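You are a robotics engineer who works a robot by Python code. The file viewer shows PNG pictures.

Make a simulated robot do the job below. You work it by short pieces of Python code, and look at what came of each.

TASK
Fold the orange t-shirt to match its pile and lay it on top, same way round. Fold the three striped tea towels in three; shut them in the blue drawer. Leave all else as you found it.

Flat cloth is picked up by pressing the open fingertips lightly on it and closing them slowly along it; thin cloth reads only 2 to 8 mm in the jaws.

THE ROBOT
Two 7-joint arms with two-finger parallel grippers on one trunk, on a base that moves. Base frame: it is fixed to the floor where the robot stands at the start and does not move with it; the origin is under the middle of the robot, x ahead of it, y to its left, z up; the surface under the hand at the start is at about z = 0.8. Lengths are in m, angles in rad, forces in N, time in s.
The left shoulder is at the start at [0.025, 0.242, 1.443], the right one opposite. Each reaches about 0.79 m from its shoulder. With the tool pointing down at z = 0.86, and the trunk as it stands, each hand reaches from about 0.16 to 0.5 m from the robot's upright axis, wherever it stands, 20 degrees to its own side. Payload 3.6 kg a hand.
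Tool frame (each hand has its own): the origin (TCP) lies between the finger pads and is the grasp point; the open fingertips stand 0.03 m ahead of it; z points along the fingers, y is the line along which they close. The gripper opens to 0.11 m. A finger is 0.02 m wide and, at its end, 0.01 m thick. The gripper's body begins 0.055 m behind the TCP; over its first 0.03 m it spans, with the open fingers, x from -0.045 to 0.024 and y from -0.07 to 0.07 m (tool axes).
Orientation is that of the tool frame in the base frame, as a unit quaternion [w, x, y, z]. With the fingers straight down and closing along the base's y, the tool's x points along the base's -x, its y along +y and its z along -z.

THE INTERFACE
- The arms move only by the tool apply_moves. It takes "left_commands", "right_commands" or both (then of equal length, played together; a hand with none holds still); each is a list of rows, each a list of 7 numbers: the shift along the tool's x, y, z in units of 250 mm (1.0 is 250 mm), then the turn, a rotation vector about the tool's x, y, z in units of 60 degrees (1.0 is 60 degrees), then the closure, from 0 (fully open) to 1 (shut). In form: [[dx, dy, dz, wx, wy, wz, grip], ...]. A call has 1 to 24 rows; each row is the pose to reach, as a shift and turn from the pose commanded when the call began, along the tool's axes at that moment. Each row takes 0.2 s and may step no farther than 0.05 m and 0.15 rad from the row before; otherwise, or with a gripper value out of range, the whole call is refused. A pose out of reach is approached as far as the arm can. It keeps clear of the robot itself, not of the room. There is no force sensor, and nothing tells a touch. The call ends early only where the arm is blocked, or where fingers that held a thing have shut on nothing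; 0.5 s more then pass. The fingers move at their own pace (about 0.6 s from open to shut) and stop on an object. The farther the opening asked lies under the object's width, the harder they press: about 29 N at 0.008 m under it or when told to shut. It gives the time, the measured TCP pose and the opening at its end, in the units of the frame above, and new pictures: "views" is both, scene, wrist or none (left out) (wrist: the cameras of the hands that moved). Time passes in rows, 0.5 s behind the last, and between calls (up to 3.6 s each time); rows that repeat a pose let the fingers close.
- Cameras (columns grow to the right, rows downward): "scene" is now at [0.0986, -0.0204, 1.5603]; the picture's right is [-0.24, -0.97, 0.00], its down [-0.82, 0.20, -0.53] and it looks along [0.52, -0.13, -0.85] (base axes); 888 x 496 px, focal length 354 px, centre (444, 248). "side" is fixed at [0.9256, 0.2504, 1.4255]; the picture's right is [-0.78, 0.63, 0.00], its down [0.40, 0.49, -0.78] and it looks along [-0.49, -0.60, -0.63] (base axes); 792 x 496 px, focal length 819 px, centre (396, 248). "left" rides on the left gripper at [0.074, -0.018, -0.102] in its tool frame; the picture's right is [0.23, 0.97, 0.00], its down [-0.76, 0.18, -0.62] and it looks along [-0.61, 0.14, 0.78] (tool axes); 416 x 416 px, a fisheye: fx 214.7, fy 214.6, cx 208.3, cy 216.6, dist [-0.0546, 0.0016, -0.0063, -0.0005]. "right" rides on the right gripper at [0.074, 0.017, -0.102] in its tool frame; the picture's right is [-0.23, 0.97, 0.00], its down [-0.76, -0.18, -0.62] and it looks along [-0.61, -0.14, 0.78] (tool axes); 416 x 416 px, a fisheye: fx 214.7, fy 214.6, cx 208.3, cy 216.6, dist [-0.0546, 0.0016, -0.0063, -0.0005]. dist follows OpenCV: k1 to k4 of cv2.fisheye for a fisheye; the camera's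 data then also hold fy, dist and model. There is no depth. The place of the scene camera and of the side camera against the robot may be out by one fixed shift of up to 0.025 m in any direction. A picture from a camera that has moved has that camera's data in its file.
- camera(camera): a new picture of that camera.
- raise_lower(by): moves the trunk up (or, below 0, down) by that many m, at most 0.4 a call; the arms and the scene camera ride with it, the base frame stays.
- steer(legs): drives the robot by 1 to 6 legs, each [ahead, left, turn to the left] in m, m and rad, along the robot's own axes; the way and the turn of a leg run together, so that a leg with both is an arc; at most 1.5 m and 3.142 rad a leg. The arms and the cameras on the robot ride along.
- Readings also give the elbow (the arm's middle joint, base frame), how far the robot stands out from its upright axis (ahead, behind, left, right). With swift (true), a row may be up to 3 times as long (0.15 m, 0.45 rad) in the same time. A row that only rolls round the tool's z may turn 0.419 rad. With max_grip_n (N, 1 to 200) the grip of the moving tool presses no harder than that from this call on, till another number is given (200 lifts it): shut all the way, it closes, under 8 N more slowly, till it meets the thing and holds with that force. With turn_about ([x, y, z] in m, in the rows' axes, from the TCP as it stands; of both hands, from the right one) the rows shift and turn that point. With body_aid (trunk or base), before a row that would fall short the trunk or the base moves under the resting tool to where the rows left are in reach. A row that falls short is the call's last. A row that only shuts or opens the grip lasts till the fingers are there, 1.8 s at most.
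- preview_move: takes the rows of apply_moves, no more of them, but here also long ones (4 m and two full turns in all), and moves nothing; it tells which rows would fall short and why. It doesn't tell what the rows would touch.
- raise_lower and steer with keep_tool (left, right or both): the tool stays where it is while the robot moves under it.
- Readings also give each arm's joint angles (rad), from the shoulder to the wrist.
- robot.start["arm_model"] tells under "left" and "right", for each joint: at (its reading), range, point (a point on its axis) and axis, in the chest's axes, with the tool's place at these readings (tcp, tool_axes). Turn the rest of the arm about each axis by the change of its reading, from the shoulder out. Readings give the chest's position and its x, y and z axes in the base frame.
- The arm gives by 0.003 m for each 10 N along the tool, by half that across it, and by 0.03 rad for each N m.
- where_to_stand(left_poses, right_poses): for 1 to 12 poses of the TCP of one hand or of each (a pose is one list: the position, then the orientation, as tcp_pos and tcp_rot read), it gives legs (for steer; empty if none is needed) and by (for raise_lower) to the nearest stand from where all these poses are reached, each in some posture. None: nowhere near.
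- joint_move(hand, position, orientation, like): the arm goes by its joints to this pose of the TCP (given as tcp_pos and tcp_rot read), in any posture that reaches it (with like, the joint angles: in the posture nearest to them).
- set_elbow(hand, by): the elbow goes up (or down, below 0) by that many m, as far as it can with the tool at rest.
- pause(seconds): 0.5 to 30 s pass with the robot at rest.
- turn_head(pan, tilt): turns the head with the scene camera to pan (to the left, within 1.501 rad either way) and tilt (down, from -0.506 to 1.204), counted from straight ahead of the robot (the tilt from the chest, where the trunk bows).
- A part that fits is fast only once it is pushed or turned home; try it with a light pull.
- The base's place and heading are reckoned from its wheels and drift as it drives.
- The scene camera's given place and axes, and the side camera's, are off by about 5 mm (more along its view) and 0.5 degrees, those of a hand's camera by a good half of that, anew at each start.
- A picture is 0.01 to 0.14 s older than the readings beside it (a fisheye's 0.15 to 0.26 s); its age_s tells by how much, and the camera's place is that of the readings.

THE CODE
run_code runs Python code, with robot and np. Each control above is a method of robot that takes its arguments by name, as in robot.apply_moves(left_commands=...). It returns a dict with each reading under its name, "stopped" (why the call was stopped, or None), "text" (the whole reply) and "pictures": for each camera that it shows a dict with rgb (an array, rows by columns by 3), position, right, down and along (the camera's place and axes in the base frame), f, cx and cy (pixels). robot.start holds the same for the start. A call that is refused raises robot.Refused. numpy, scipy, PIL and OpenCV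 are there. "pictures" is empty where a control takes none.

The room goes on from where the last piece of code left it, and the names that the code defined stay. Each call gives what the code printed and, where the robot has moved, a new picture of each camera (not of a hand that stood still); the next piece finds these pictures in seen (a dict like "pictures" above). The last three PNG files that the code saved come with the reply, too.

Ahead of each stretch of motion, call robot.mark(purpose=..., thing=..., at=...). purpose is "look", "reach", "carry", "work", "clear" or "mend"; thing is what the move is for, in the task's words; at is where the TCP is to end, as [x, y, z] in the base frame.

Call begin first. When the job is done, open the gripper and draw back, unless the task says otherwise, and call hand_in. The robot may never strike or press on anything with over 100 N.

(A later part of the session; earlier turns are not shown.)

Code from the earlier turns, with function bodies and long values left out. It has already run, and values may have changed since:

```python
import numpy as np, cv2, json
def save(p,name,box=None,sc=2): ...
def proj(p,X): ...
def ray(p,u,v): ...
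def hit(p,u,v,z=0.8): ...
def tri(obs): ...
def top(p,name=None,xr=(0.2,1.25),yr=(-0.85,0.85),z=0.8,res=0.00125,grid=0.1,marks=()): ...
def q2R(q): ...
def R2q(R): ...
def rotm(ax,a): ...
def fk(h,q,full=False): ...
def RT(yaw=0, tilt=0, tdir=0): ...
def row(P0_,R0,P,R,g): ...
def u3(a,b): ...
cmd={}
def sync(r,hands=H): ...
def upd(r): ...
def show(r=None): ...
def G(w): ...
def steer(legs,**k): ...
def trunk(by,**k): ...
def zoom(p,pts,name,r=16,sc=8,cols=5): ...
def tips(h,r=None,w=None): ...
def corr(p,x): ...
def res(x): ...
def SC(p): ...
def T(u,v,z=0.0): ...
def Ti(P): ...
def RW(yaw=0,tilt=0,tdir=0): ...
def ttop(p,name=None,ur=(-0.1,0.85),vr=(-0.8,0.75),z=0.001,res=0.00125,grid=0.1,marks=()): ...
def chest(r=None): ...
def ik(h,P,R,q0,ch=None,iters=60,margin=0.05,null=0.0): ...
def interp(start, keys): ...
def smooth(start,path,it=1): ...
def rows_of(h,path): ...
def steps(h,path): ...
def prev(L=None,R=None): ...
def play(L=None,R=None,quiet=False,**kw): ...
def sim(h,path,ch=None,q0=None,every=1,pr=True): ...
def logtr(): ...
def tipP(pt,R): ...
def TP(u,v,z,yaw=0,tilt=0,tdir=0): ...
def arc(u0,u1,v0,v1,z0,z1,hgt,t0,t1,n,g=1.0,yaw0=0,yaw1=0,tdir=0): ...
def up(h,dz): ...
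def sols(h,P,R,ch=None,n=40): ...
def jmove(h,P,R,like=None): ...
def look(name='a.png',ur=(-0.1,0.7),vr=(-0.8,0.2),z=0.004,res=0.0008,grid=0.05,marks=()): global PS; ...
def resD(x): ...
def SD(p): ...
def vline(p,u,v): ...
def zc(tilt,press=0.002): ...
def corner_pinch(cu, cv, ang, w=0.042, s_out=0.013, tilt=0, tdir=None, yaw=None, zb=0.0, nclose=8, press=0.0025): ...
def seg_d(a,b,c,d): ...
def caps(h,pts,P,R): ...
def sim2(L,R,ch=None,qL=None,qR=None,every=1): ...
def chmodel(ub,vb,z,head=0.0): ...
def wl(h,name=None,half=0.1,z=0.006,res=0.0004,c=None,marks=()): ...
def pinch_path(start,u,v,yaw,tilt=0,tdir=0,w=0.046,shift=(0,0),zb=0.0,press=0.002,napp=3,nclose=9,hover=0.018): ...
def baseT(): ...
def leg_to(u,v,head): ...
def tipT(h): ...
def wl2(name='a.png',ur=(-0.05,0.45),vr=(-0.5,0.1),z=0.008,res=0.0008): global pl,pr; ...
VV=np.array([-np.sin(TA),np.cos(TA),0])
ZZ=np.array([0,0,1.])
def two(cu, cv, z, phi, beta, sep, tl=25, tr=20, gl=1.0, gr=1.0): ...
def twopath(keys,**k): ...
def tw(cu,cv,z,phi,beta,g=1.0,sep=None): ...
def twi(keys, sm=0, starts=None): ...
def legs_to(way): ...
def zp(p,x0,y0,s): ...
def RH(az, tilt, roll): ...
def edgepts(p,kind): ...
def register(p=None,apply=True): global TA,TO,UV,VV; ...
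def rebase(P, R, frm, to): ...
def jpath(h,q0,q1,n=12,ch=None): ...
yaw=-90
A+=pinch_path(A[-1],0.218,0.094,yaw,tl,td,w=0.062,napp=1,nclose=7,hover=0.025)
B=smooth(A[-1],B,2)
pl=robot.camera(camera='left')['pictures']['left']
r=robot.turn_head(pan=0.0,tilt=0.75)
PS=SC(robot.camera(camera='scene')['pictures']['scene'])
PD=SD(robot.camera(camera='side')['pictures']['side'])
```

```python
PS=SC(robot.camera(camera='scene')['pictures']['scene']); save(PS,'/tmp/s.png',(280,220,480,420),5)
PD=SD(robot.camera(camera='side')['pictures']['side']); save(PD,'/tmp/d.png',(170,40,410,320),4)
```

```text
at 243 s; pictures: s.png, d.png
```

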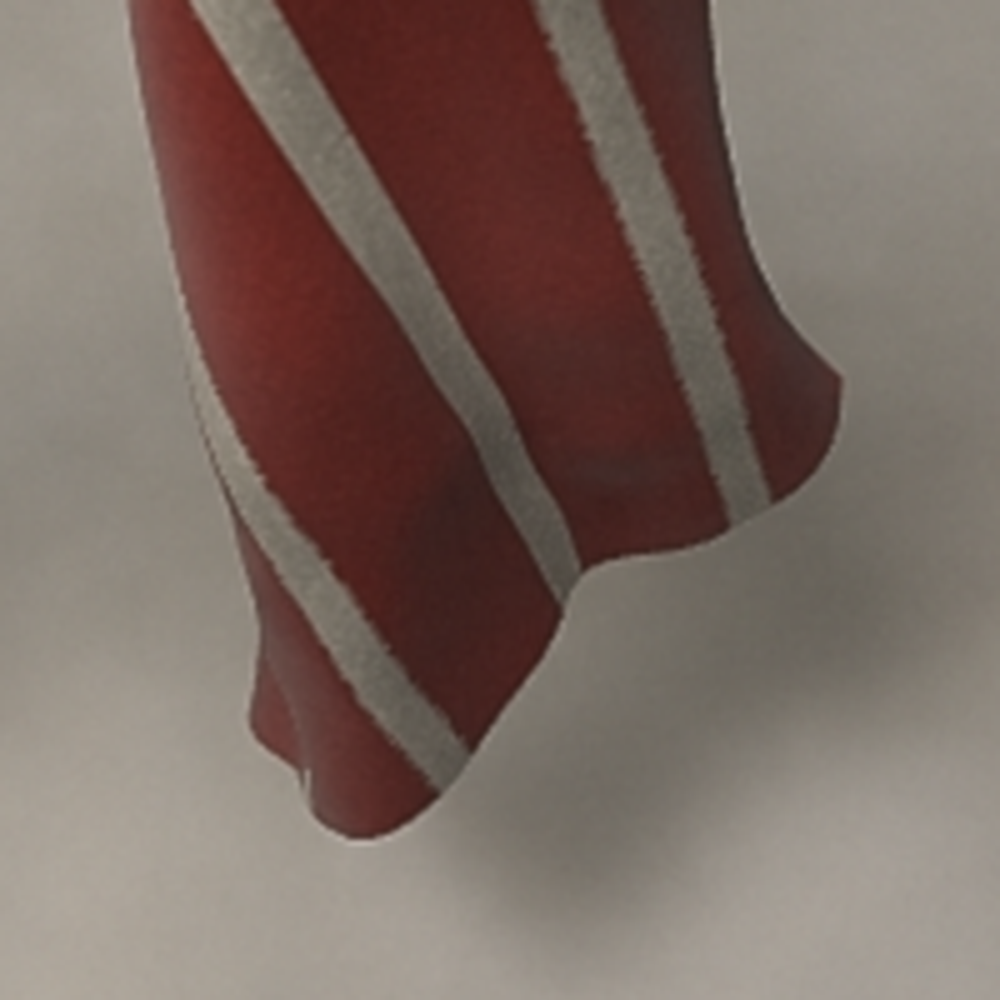

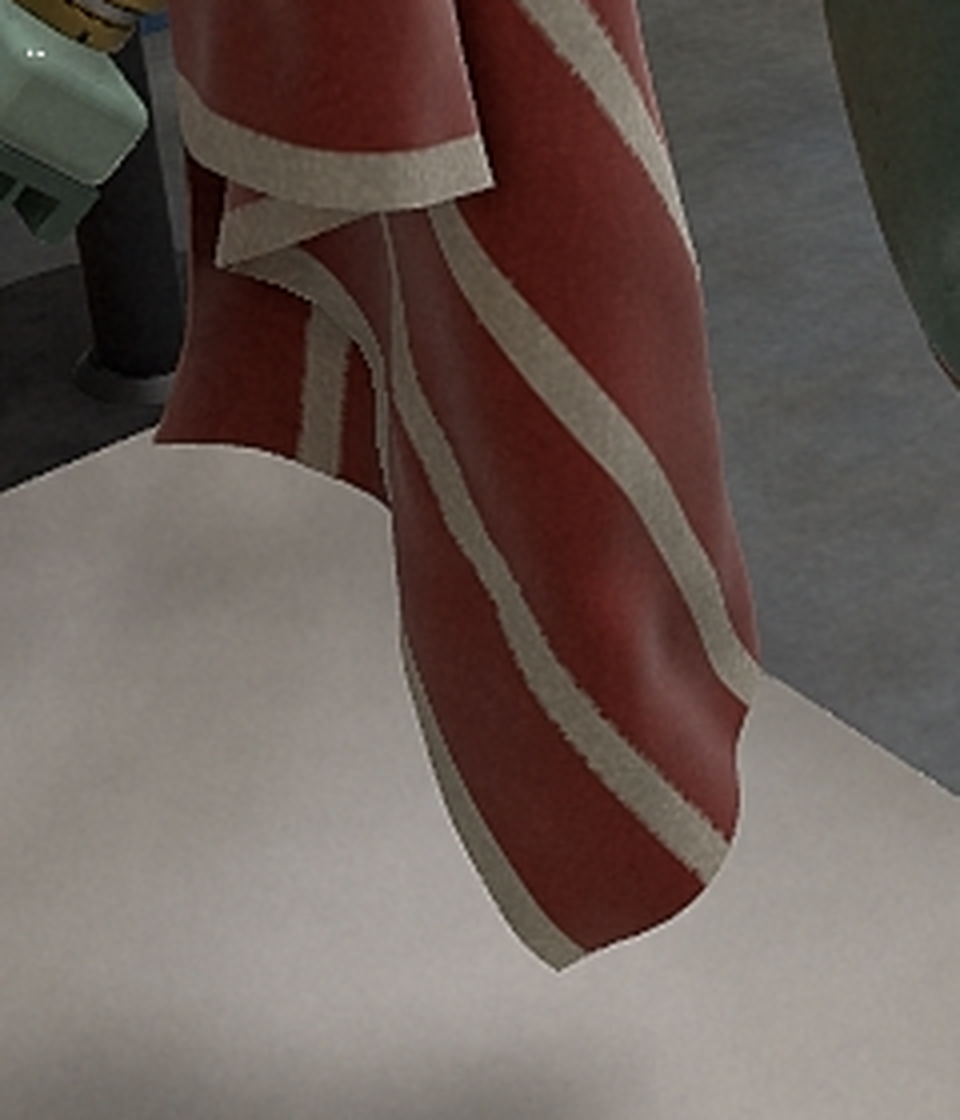

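```python
fs=zp(PS,280,220,5); fd=zp(PD,170,40,4)
for nm,a,b in [('D',(843,378),(153,442)),('stripe1 outer',(772,502),(298,459)),('stripe1 inner',(730,526),(337,475)),('stripe4?',(305,790),(750,690))]:
    X,e=tri([fs(*a),fd(*b)]); print(nm,Ti(X).round(3),np.round(e,4))
A_=tipT('left'); print(A_)
for nm,b in [('B',(494,186)),('C',(558,972))]:
    w=ray(*fd(*b)); 
    for t in np.arange(0.6,0.9,0.03):
        X=Ti(PD['position']+t*w); print(nm,X.round(3),round(np.linalg.norm(X-A_),3))
```

```text
D [ 0.222 -0.419  0.189] [0.0039 0.0039]
stripe1 outer [ 0.192 -0.401  0.178] [0.004 0.004]
stripe1 inner [ 0.187 -0.391  0.176] [0.0037 0.0037]
stripe4? [ 0.139 -0.29   0.137] [0.0041 0.0041]
[ 0.18 -0.36  0.58]
B [ 0.251 -0.212  0.35 ] 0.283
B [ 0.236 -0.234  0.336] 0.281
B [ 0.221 -0.256  0.322] 0.282
B [ 0.206 -0.277  0.307] 0.286
B [ 0.191 -0.299  0.293] 0.293
B [ 0.176 -0.321  0.279] 0.303
B [ 0.161 -0.343  0.265] 0.316
B [ 0.146 -0.364  0.251] 0.331
B [ 0.13  -0.386  0.237] 0.348
B [ 0.115 -0.408  0.223] 0.366
B [ 0.1   -0.429  0.209] 0.386
C [ 0.299 -0.147  0.234] 0.424
C [ 0.286 -0.165  0.214] 0.428
C [ 0.274 -0.184  0.194] 0.435
C [ 0.261 -0.202  0.174] 0.443
C [ 0.248 -0.221  0.154] 0.453
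C [ 0.235 -0.239  0.134] 0.465
C [ 0.223 -0.258  0.114] 0.479
C [ 0.21  -0.276  0.094] 0.494
C [ 0.197 -0.294  0.074] 0.51
C [ 0.184 -0.313  0.054] 0.528
C [ 0.172 -0.331  0.034] 0.546
at 243 s; pictures: none, as the robot has not moved
```

```python
az=115; dz=np.array([np.cos(np.radians(az)),np.sin(np.radians(az))])
gp=np.array([0.199,-0.392])   # fingertip
pre=gp-0.07*dz
Rr=interp(cmd['right'],[(*TP(pre[0]+0.01,pre[1]-0.03,0.205,az,80,az),G(0.065),13),(*TP(*gp,0.200,az,80,az),None,4)])
Rr=smooth(cmd['right'],Rr,1)
print(steps('right',Rr)); _=sim('right',Rr,every=2); print(prev(None,Rr))
```

```text
(np.float64(0.025400736052316207), 0.17856074269559172)
right 0 [ 0.31  0.5  -0.47  2.42  0.75 -2.15  1.35] err 0.0 0.0 elbow [-0.1  -0.78  0.13]
right 2 [ 0.32  0.73 -0.43  2.41  0.88 -1.63  1.04] err 0.0 0.0 elbow [-0.11 -0.84  0.17]
right 4 [ 0.34  0.87 -0.4   2.31  1.12 -1.17  0.58] err 0.0 0.0 elbow [-0.11 -0.87  0.2 ]
right 6 [ 0.46  0.92 -0.47  2.11  1.62 -0.95 -0.03] err 0.0 0.0 elbow [-0.09 -0.88  0.22]
right 8 [ 0.59  0.81 -0.51  1.86  2.16 -1.18 -0.52] err 0.0 0.0 elbow [-0.05 -0.85  0.21]
right 10 [ 0.73  0.6  -0.5   1.55  2.51 -1.64 -0.67] err 0.0 0.0 elbow [-0.01 -0.81  0.2 ]
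right 12 [ 0.85  0.36 -0.42  1.25  2.74 -2.17 -0.58] err 0.0 0.0 elbow [ 0.04 -0.74  0.2 ]
right 14 [ 0.81  0.25 -0.39  1.31  2.65 -2.17 -0.54] err 0.0 0.0 elbow [ 0.04 -0.71  0.18]
right 16 [ 0.75  0.16 -0.39  1.4   2.51 -2.09 -0.53] err 0.0 0.0 elbow [ 0.03 -0.68  0.17]
right 17 steps [0.025 0.179]
every row is in reach
True
at 243 s; pictures: scene, side
```

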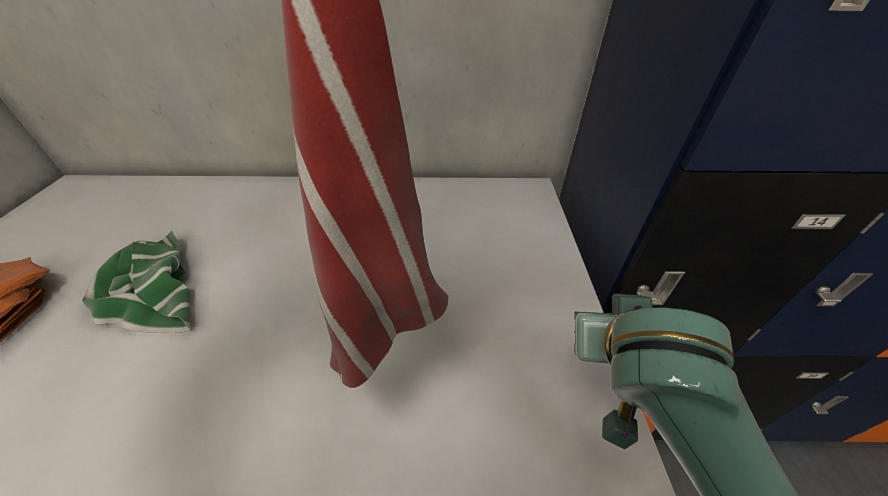

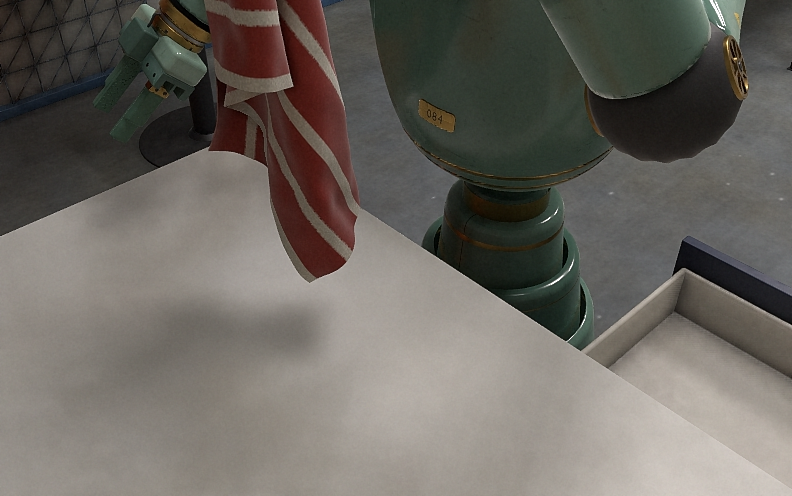

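```python
Rr=interp(cmd['right'],[(*TP(pre[0]+0.01,pre[1]-0.02,0.205,az,80,az),G(0.065),16),(*TP(*gp,0.200,az,80,az),None,3)])
Rr=smooth(cmd['right'],Rr,1)
robot.mark(purpose="reach",thing="second corner of the red striped tea towel",at=[float(x) for x in Rr[-1][0]])
play(R=Rr)
PS=SC(robot.camera(camera='scene')['pictures']['scene']); save(PS,'/tmp/s.png',(330,200,570,420),4)
PD=SD(robot.camera(camera='side')['pictures']['side']); save(PD,'/tmp/d.png',(110,20,350,260),4)
```

```text
t 247.7 stopped None base [0.1676, -0.4239, 0.055] chest [0.2191, -0.4234, 1.2034] pitch 7.7 trunk [-0.317, 0.446] out [0.6, 0.3, 0.45, 0.4]
  left [ 0.5881 -0.3349  1.3868] err mm [ 0.3 -0.6  0.6] rot err 0.003 w 0.0026 elbow [0.4958, -0.0269, 1.177] q [1.525, 0.501, -0.447, 1.801, 2.417, -1.518, 0.279]
  right [ 0.6254 -0.421   1.0053] err mm [ 0.9 -0.6  0.1] rot err 0.003 w 0.0653 elbow [0.472, -0.7392, 0.992] q [0.859, 0.344, -0.679, 1.407, 2.608, -1.785, -0.754]
at 248 s; pictures: scene, right, side, s.png, d.png
```

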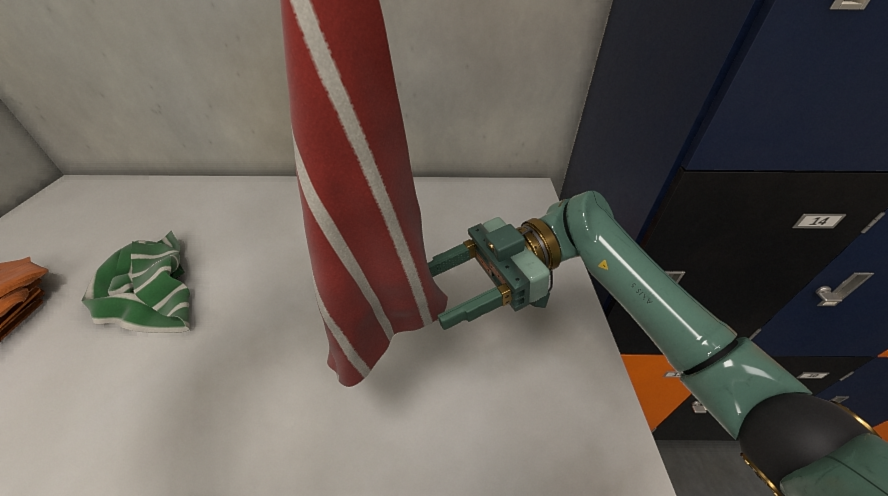

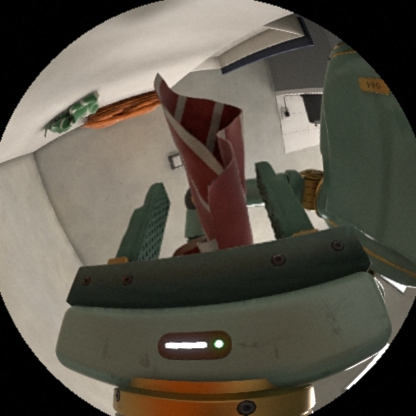

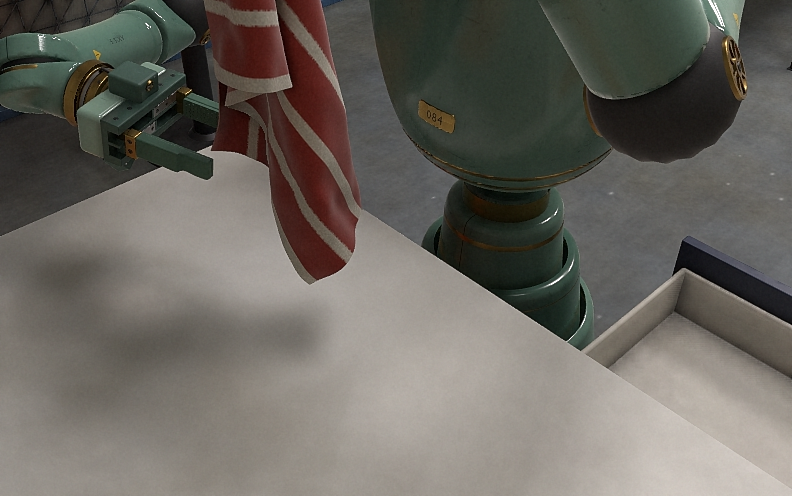

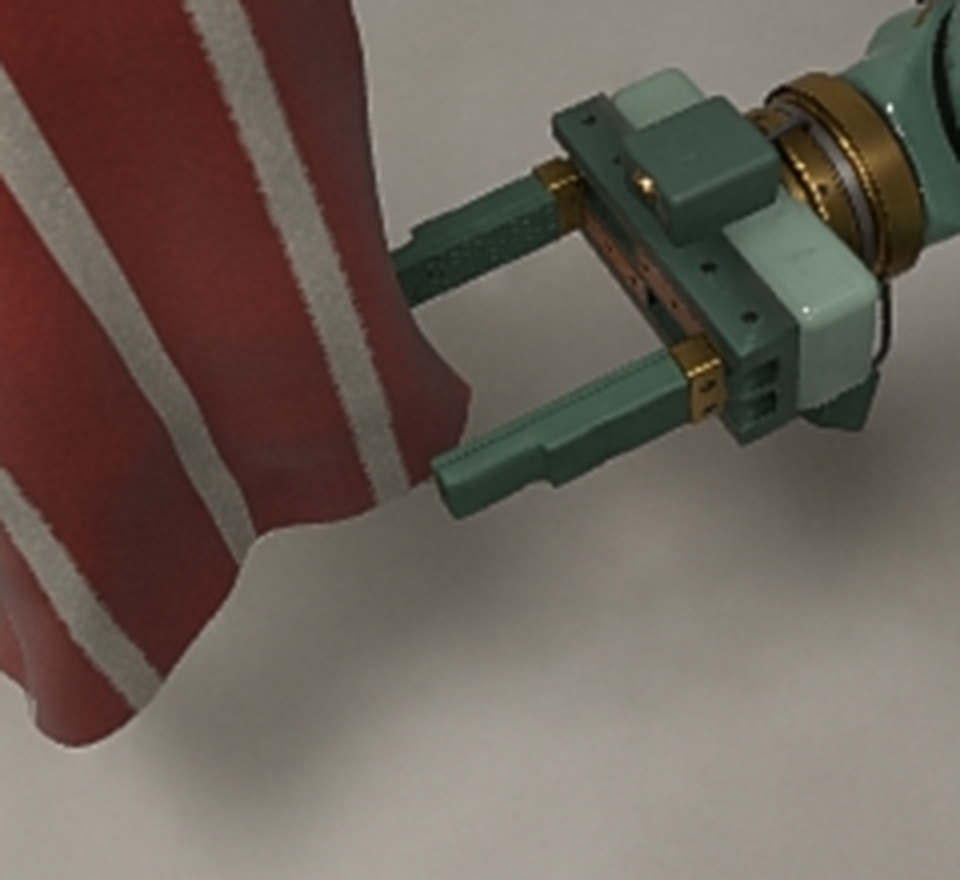

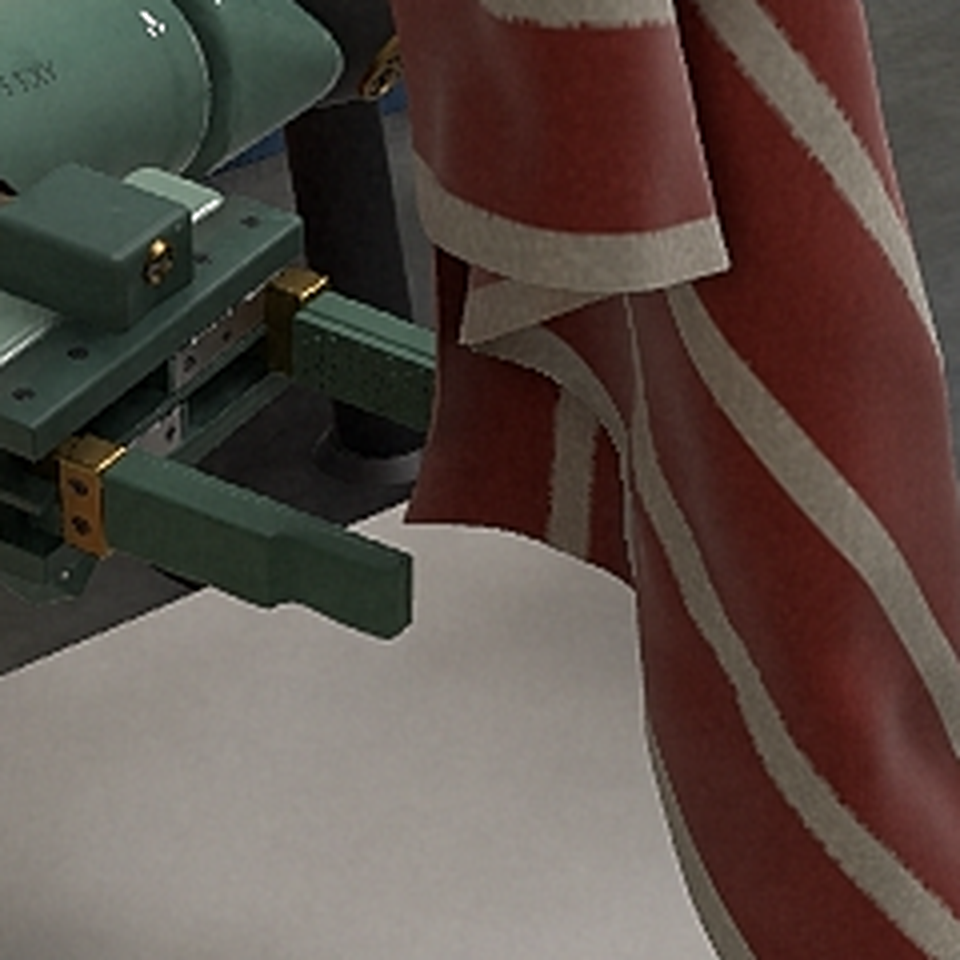

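```python
def HP(h,u,v,z,tin=25,beta=0,rot=0,g=1.0,yo=0):
    # closing along u (rot=0), camera outward, fingers leaned inward by tin and forward by beta; rot turns it all about the vertical
    s=90 if h=='right' else -90
    R=rotm(ZZ,np.radians(rot))@rotm(VV,-np.radians(beta))@RW(s+yo,tin,s)
    return (tipP(T(u,v,z),R),R,g)
g2=gp+0.014*dz
Rc=interp(cmd['right'],[(*TP(*g2,0.204,az,80,az),G(0.045),1),(None,None,1.0,3),(None,None,None,1)])
robot.mark(purpose="reach",thing="second corner of the red striped tea towel",at=[float(x) for x in Rc[-1][0]])
play(R=Rc)
a0=tipT('left'); d0=tipT('right'); print(np.linalg.norm(a0-d0))
SEPL=0.368
Le=HP('left',0.41,-0.055,0.36,45,30); Re=HP('right',0.41,-0.055-SEPL,0.36,35,30)
n=12; L=[];R=[]
c0=(a0+d0)/2; c1=np.array([0.41,-0.055-SEPL/2,0.36]); e0=(a0-d0)/np.linalg.norm(a0-d0)
Li=interp(cmd['left'],[(*Le,n)]); Ri=interp(cmd['right'],[(*Re,n)])
for i in range(n):
    s=(i+1)/n; e=e0*np.cos(s*np.pi/2)+np.array([0,1,0])*np.sin(s*np.pi/2); e/=np.linalg.norm(e); c=c0+(c1-c0)*s; sp=SEPL-0.02*np.sin(np.pi*s)
    L.append((tipP(T(*(c+e*sp/2)),Li[i][1]),Li[i][1],1.0)); R.append((tipP(T(*(c-e*sp/2)),Ri[i][1]),Ri[i][1],1.0))
L2=interp(L[-1],[(*HP('left',0.42,-0.055,0.27,45,30),3),(*HP('left',0.30,-0.055,0.18,42,15),4),(*HP('left',0.05,-0.055,0.02,35,0),8)])
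R2=interp(R[-1],[(*HP('right',0.42,-0.055-SEPL,0.27,35,30),3),(*HP('right',0.30,-0.055-SEPL,0.18,32,15),4),(*HP('right',0.05,-0.055-SEPL,0.025,25,0),8)])
print(steps('left',L+L2),steps('right',R+R2)); sim2(L+L2,R+R2,every=2)
```

```text
t 255.0 stopped None base [0.1675, -0.4239, 0.055] chest [0.219, -0.4232, 1.2034] pitch 7.7 trunk [-0.317, 0.446] out [0.59, 0.3, 0.45, 0.4]
  left [ 0.588  -0.3345  1.3868] err mm [ 0.2 -0.2  0.6] rot err 0.003 w 0.0026 elbow [0.4958, -0.0269, 1.177] q [1.525, 0.501, -0.447, 1.801, 2.417, -1.518, 0.279]
  right [ 0.6182 -0.4085  1.0091] err mm [ 0.4 -0.4 -0.1] rot err 0.003 w 0.0099 elbow [0.4718, -0.7339, 0.9902] q [0.853, 0.326, -0.686, 1.436, 2.576, -1.752, -0.74]
0.3767228627354186
(np.float64(0.03979140761296642), 0.06673866897693012) (np.float64(0.035899738749042676), 0.09252915384544429)
0 L [ 1.5  0.5 -0.4  1.7  2.5 -1.7  0.2] e0.000 [ 0.1  -0.01  0.37] R [ 0.9  0.3 -0.6  1.5  2.5 -1.8 -0.7] e0.000 [ 0.04 -0.73  0.2 ] gap 0.316
2 L [ 1.5  0.6 -0.3  1.6  2.6 -1.9  0.1] e0.000 [0.09 0.01 0.37] R [ 0.9  0.4 -0.6  1.5  2.4 -1.8 -0.6] e0.000 [ 0.06 -0.74  0.21] gap 0.321
4 L [ 1.5  0.6 -0.3  1.4  2.7 -2.1 -0. ] e0.000 [0.08 0.02 0.37] R [ 1.   0.4 -0.6  1.5  2.2 -1.8 -0.6] e0.000 [ 0.07 -0.74  0.23] gap 0.329
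6 L [ 1.5  0.7 -0.3  1.3  2.6 -2.2 -0.2] e0.000 [0.08 0.03 0.37] R [ 1.1  0.4 -0.6  1.5  2.1 -1.7 -0.5] e0.000 [ 0.09 -0.74  0.26] gap 0.332
8 L [ 1.5  0.7 -0.3  1.1  2.5 -2.3 -0.5] e0.000 [0.08 0.03 0.37] R [ 1.3  0.3 -0.6  1.4  1.9 -1.7 -0.5] e0.000 [ 0.11 -0.73  0.29] gap 0.338
10 L [ 1.5  0.6 -0.3  0.9  2.3 -2.3 -0.8] e0.000 [0.08 0.02 0.37] R [ 1.4  0.3 -0.7  1.3  1.8 -1.7 -0.4] e0.000 [ 0.12 -0.71  0.33] gap 0.346
12 L [ 1.4  0.6 -0.3  0.8  2.1 -2.1 -1. ] e0.000 [0.08 0.02 0.35] R [ 1.4  0.3 -0.7  1.3  1.7 -1.7 -0.4] e0.000 [ 0.13 -0.7   0.34] gap 0.351
14 L [ 1.3  0.6 -0.2  0.8  2.1 -2.  -1.2] e0.000 [0.08 0.01 0.32] R [ 1.3  0.3 -0.7  1.3  1.6 -1.6 -0.6] e0.000 [ 0.12 -0.7   0.3 ] gap 0.351
16 L [ 1.   0.7 -0.2  1.1  2.2 -2.1 -0.9] e0.000 [0.03 0.04 0.27] R [ 1.2  0.3 -0.8  1.5  1.6 -1.6 -0.3] e0.000 [ 0.1  -0.72  0.27] gap 0.350
18 L [ 0.8  0.8 -0.2  1.4  2.3 -2.  -0.8] e0.000 [-0.02  0.07  0.25] R [ 1.1  0.4 -0.9  1.7  1.7 -1.7 -0.1] e0.000 [ 0.08 -0.75  0.25] gap 0.350
20 L [ 0.5  0.9 -0.1  1.6  2.3 -1.9 -0.8] e0.000 [-0.08  0.09  0.23] R [ 1.   0.5 -0.9  1.9  1.6 -1.7 -0. ] e0.000 [ 0.06 -0.77  0.23] gap 0.349
22 L [ 0.2  1.   0.   1.8  2.2 -1.9 -0.8] e0.000 [-0.13  0.1   0.23] R [ 0.9  0.5 -1.   2.1  1.6 -1.7  0.1] e0.000 [ 0.03 -0.78  0.21] gap 0.349
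24 L [-0.1  1.   0.2  1.9  2.2 -1.8 -0.9] e0.000 [-0.19  0.11  0.23] R [ 0.8  0.6 -1.1  2.2  1.5 -1.7  0.2] e0.000 [ 0.01 -0.79  0.19] gap 0.348
26 L [-0.4  0.9  0.3  2.   2.1 -1.8 -0.9] e0.000 [-0.24  0.09  0.22] R [ 0.7  0.6 -1.2  2.3  1.3 -1.7  0.3] e0.000 [-0.02 -0.79  0.17] gap 0.348
at 255 s; pictures: scene, right, side
```

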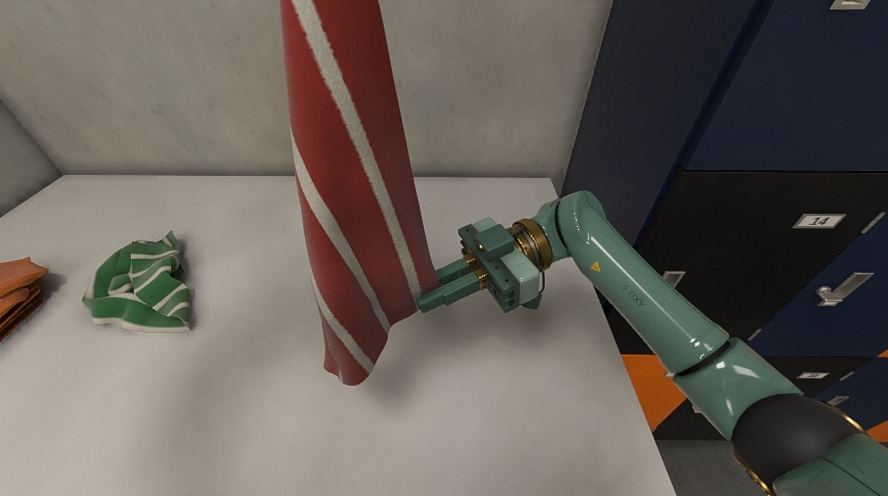

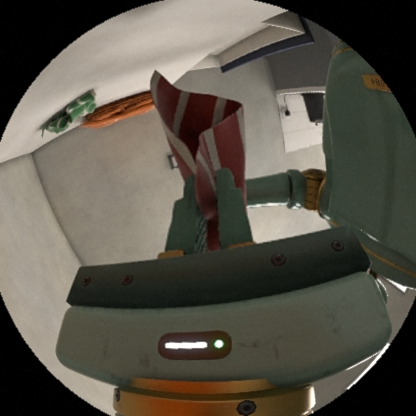

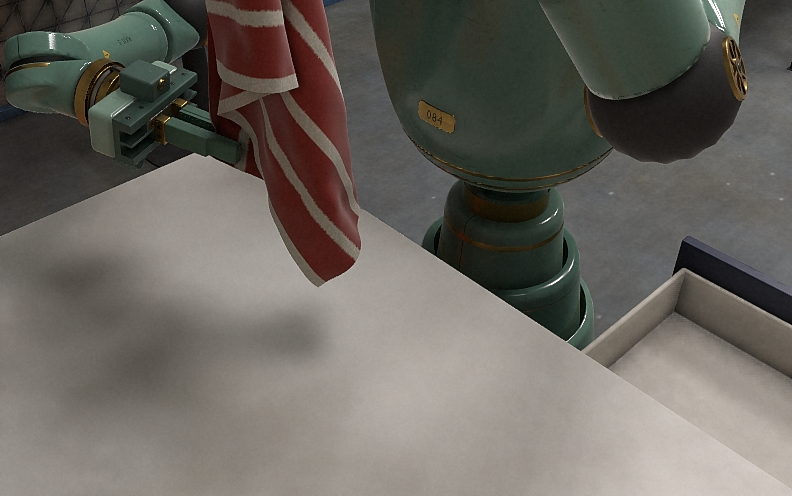

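```python
r=robot.camera(camera='right'); print(r.get('right_grip_width')); pr=r['pictures']['right']; save(pr,'/tmp/r.png',(120,60,300,280),5)
PS=SC(robot.camera(camera='scene')['pictures']['scene']); save(PS,'/tmp/s.png',(360,220,520,360),6)
PD=SD(robot.camera(camera='side')['pictures']['side']); save(PD,'/tmp/d.png',(150,60,310,220),6)
```

```text
None
at 255 s; pictures: r.png, s.png, d.png
```

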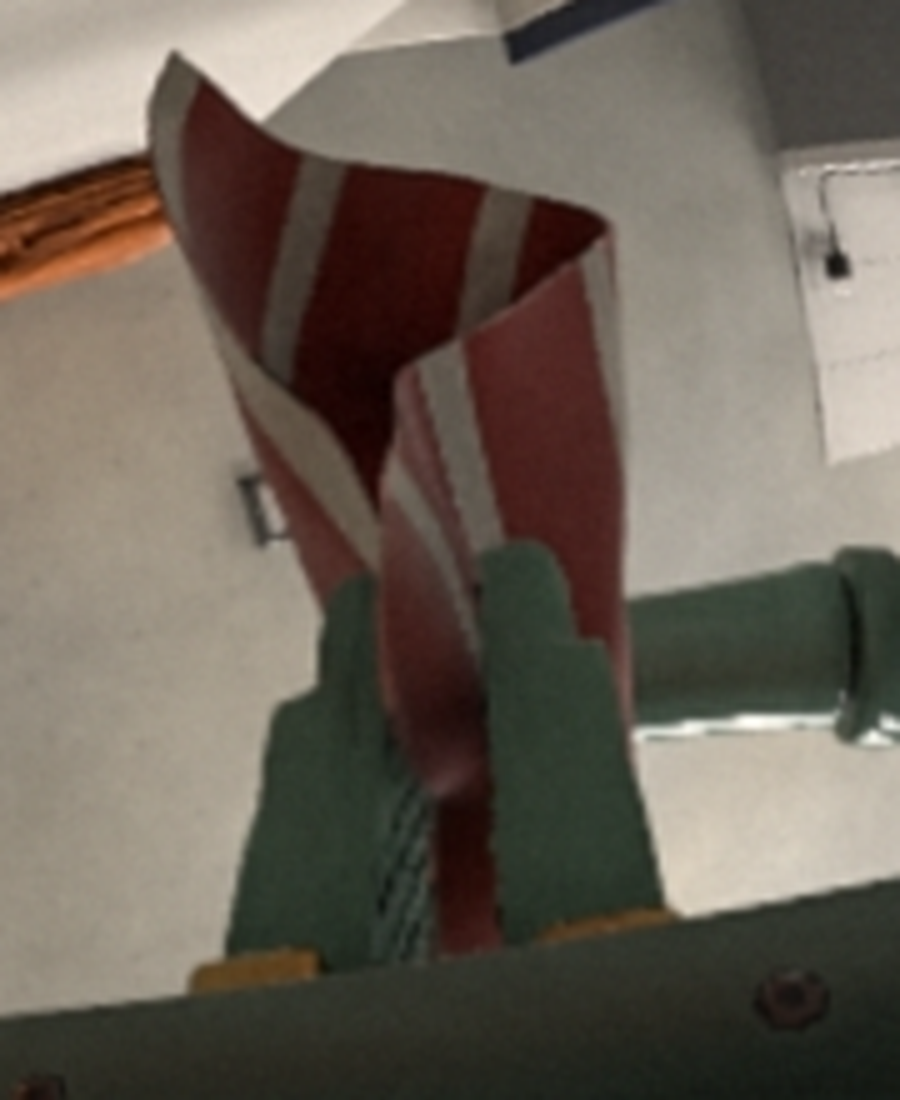

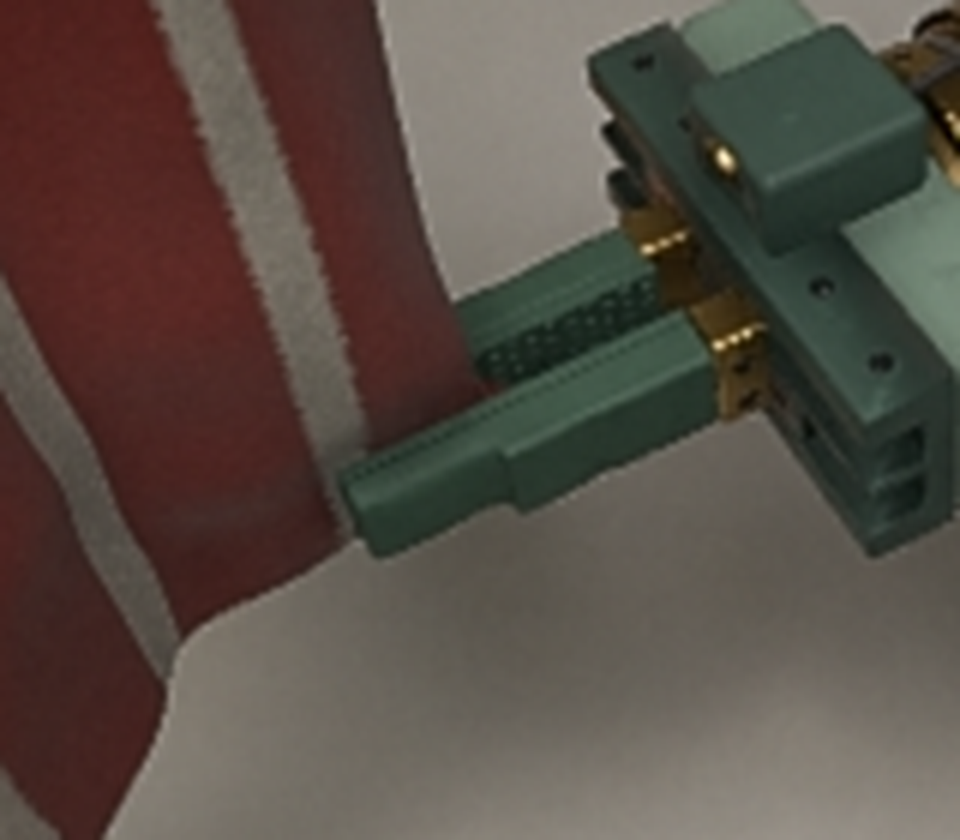

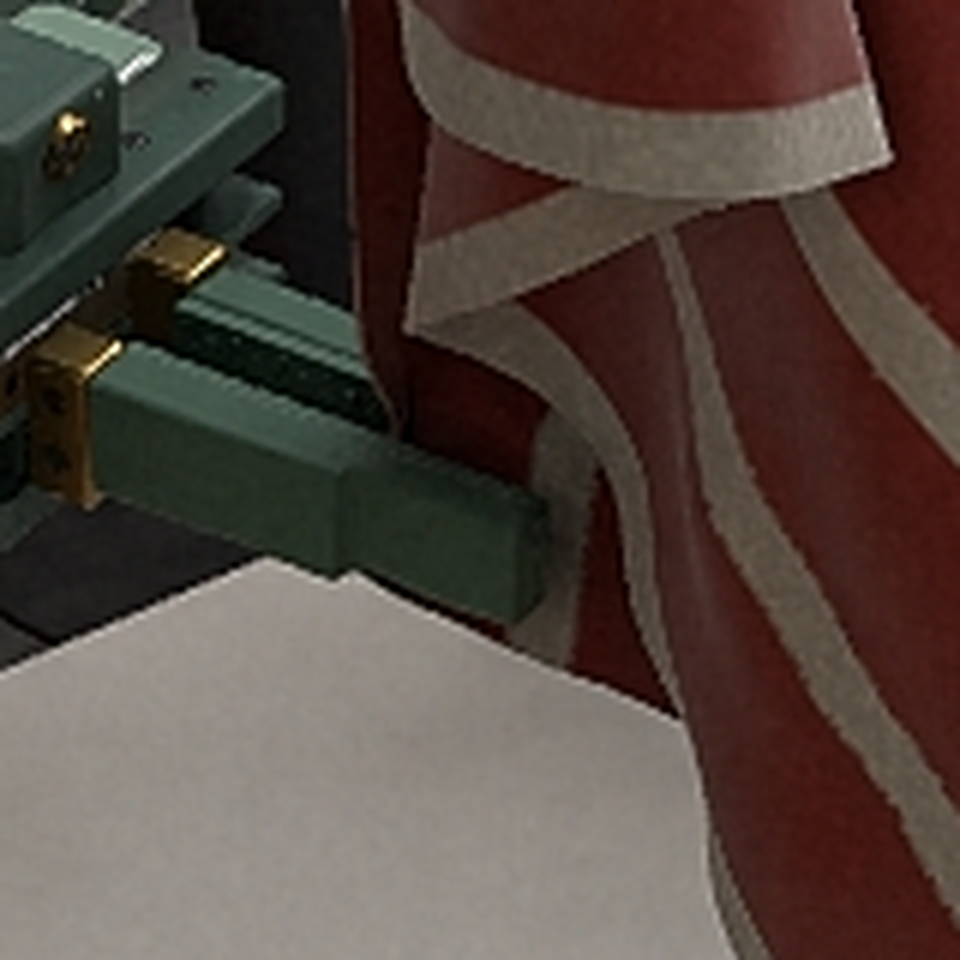

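```python
robot.mark(purpose="work",thing="red striped tea towel: spread it between both hands",at=[float(x) for x in R[-1][0]])
play(L=L,R=R)
PS=SC(robot.camera(camera='scene')['pictures']['scene']); save(PS,'/tmp/s.png')
```

```text
t 258.1 stopped None base [0.1675, -0.4239, 0.055] chest [0.2189, -0.4235, 1.2031] pitch 7.7 trunk [-0.317, 0.446] out [0.68, 0.3, 0.55, 0.38]
  left [ 0.7899 -0.0293  1.1775] err mm [ 0.8 -4.4 -0.9] rot err 0.014 w 0.0023 elbow [0.4728, 0.0071, 1.1681] q [1.473, 0.618, -0.305, 0.805, 2.196, -2.189, -0.942]
  right [ 0.8119 -0.4285  1.1814] err mm [0.2 2.2 0.1] rot err 0.005 w 0.0102 elbow [0.5601, -0.7101, 1.1651] q [1.522, 0.274, -0.817, 1.283, 1.74, -1.665, -0.414]
at 258 s; pictures: scene, right, left, side, s.png
```

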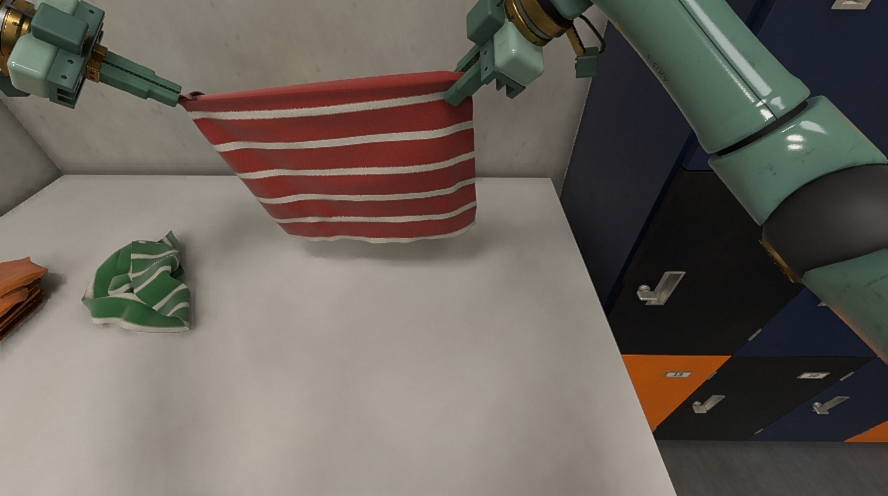

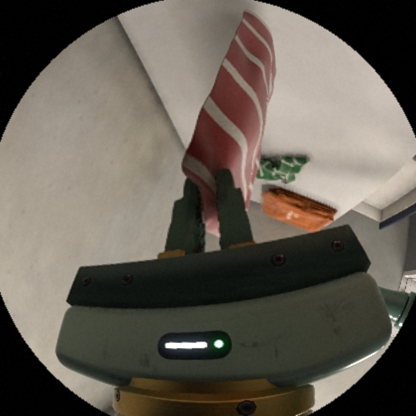

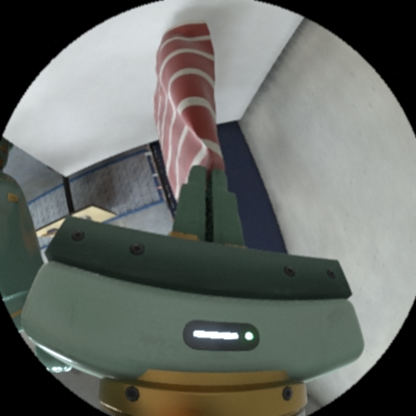

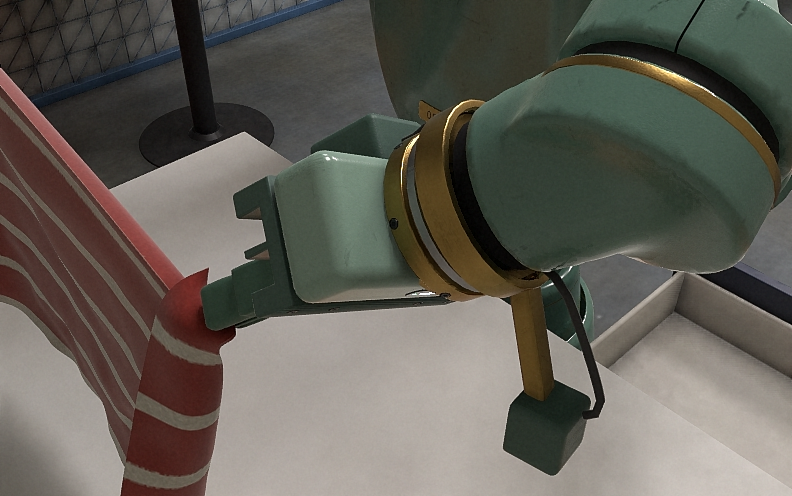

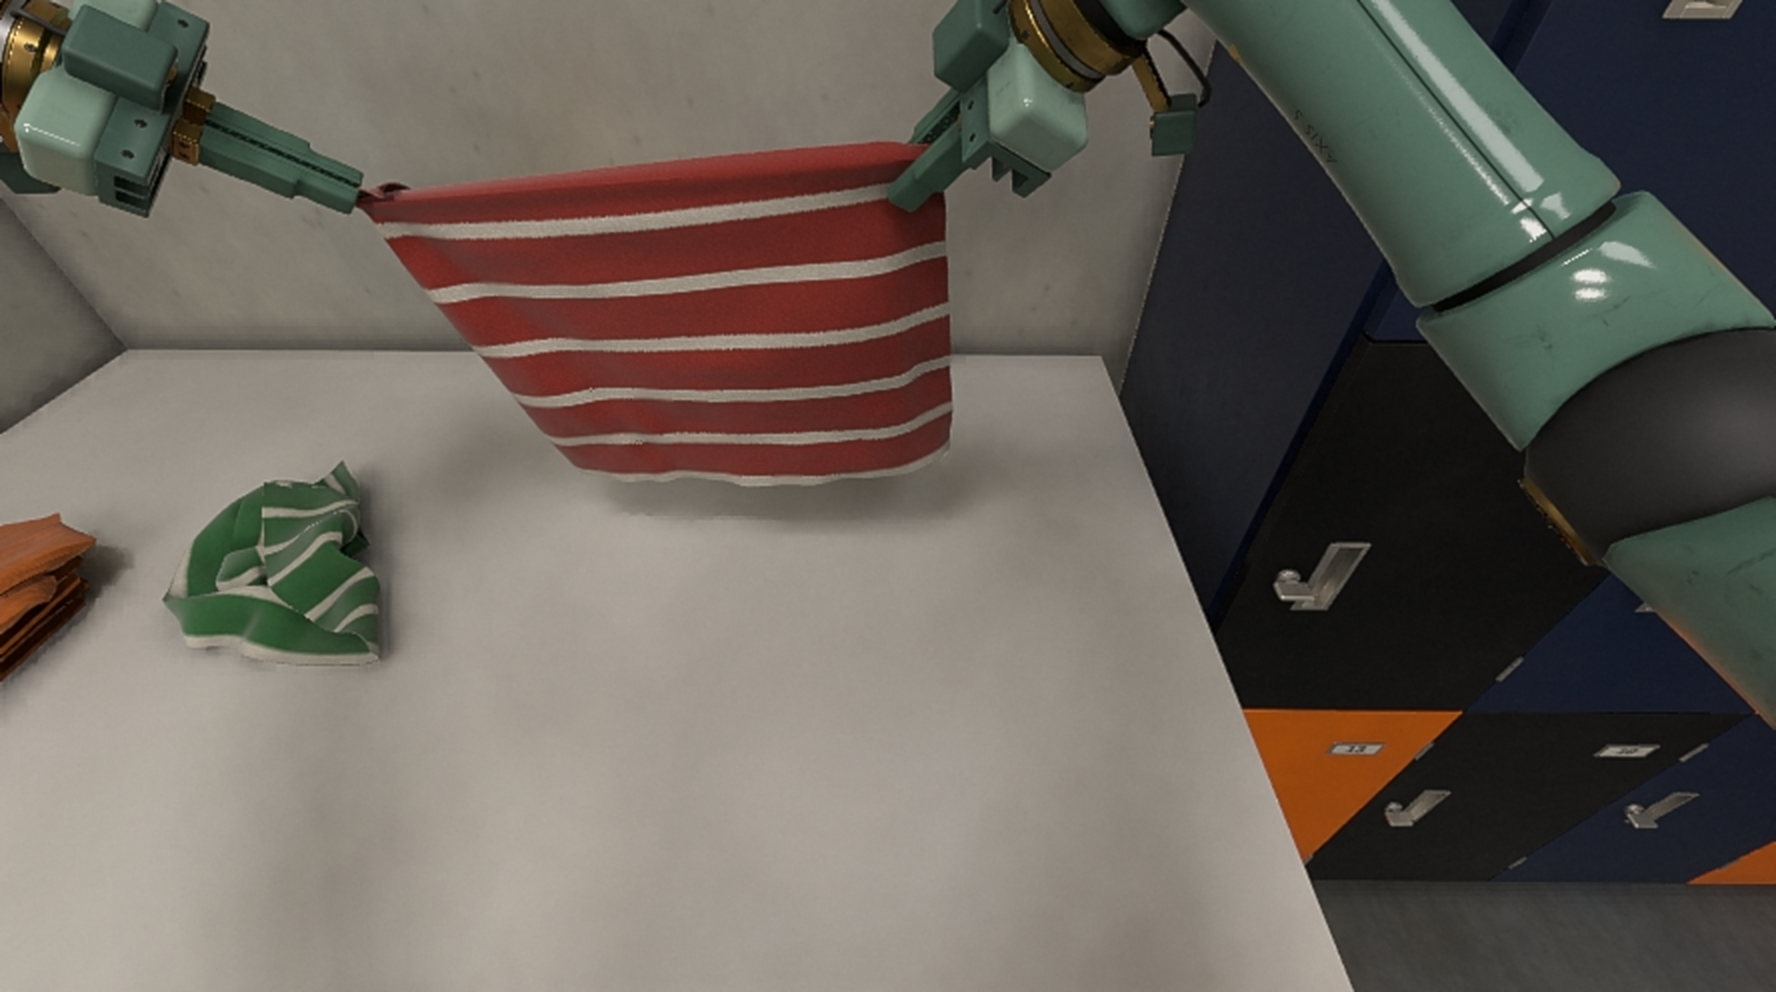

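```python
vl,vr=-0.062,-0.412
L2=interp(cmd['left'],[(*HP('left',0.42,vl,0.31,45,30),2),(*HP('left',0.35,vl,0.22,42,20),3),(*HP('left',0.20,vl,0.10,38,8),5),(*HP('left',0.045,vl,0.02,35,0),5)])
R2=interp(cmd['right'],[(*HP('right',0.42,vr,0.31,35,30),2),(*HP('right',0.35,vr,0.22,35,20),3),(*HP('right',0.20,vr,0.10,35,8),5),(*HP('right',0.055,vr,0.02,35,-10),5)])
L2=smooth(cmd['left'],L2,1); R2=smooth(cmd['right'],R2,1)
print(steps('left',L2),steps('right',R2)); sim2(L2,R2,every=3)
robot.mark(purpose="work",thing="red striped tea towel: lay it flat on the table",at=[float(x) for x in R2[-1][0]])
play(L=L2,R=R2)
r=robot.turn_head(pan=0.0,tilt=1.0); upd(r)
look('/tmp/t.png',(-0.05,0.55),(-0.6,0.15))
```

```text
(np.float64(0.03743603165201311), 0.06073287186108458) (np.float64(0.037487406915766956), 0.06283185307179597)
0 L [ 1.4  0.6 -0.3  0.8  2.1 -2.1 -1. ] e0.000 [0.08 0.02 0.35] R [ 1.5  0.3 -0.8  1.3  1.7 -1.6 -0.5] e0.000 [ 0.13 -0.7   0.35] gap 0.342
3 L [ 1.1  0.7 -0.3  1.1  2.2 -2.1 -0.9] e0.000 [0.05 0.04 0.29] R [ 1.3  0.3 -0.9  1.5  1.7 -1.6 -0.4] e0.000 [ 0.11 -0.72  0.3 ] gap 0.333
6 L [ 0.7  0.9 -0.2  1.5  2.2 -2.  -0.8] e0.000 [-0.03  0.07  0.24] R [ 1.1  0.5 -0.9  1.7  1.7 -1.6 -0.2] e0.000 [ 0.08 -0.76  0.25] gap 0.332
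9 L [ 0.3  1.  -0.1  1.7  2.2 -1.8 -0.8] e0.000 [-0.11  0.1   0.23] R [ 0.9  0.5 -1.   2.   1.6 -1.5 -0.1] e0.000 [ 0.03 -0.78  0.21] gap 0.332
12 L [-0.1  1.   0.1  1.9  2.1 -1.7 -0.9] e0.000 [-0.19  0.11  0.23] R [ 0.8  0.6 -1.1  2.1  1.5 -1.5  0. ] e0.000 [-0.   -0.8   0.19] gap 0.332
14 L [-0.4  0.9  0.3  2.   2.1 -1.7 -0.9] e0.000 [-0.24  0.1   0.23] R [ 0.7  0.6 -1.1  2.1  1.5 -1.4  0.1] e0.000 [-0.03 -0.8   0.17] gap 0.332
t 261.6 stopped None base [0.1675, -0.4239, 0.055] chest [0.2184, -0.4231, 1.2041] pitch 7.6 trunk [-0.317, 0.446] out [0.38, 0.3, 0.54, 0.47]
  left [ 0.4356 -0.0574  0.8449] err mm [-0.4 -0.4  0.3] rot err 0.01 w 0.0023 elbow [0.139, 0.0487, 1.007] q [-0.354, 0.822, 0.318, 2.018, 2.065, -1.855, -0.862]
  right [ 0.4733 -0.4397  0.8441] err mm [ 0.1  0.2 -0.1] rot err 0.007 w 0.0099 elbow [0.4001, -0.8149, 0.9711] q [0.627, 0.618, -1.096, 2.115, 1.508, -1.45, 0.075]
at 263 s; pictures: scene, right, left, side, t.png
```

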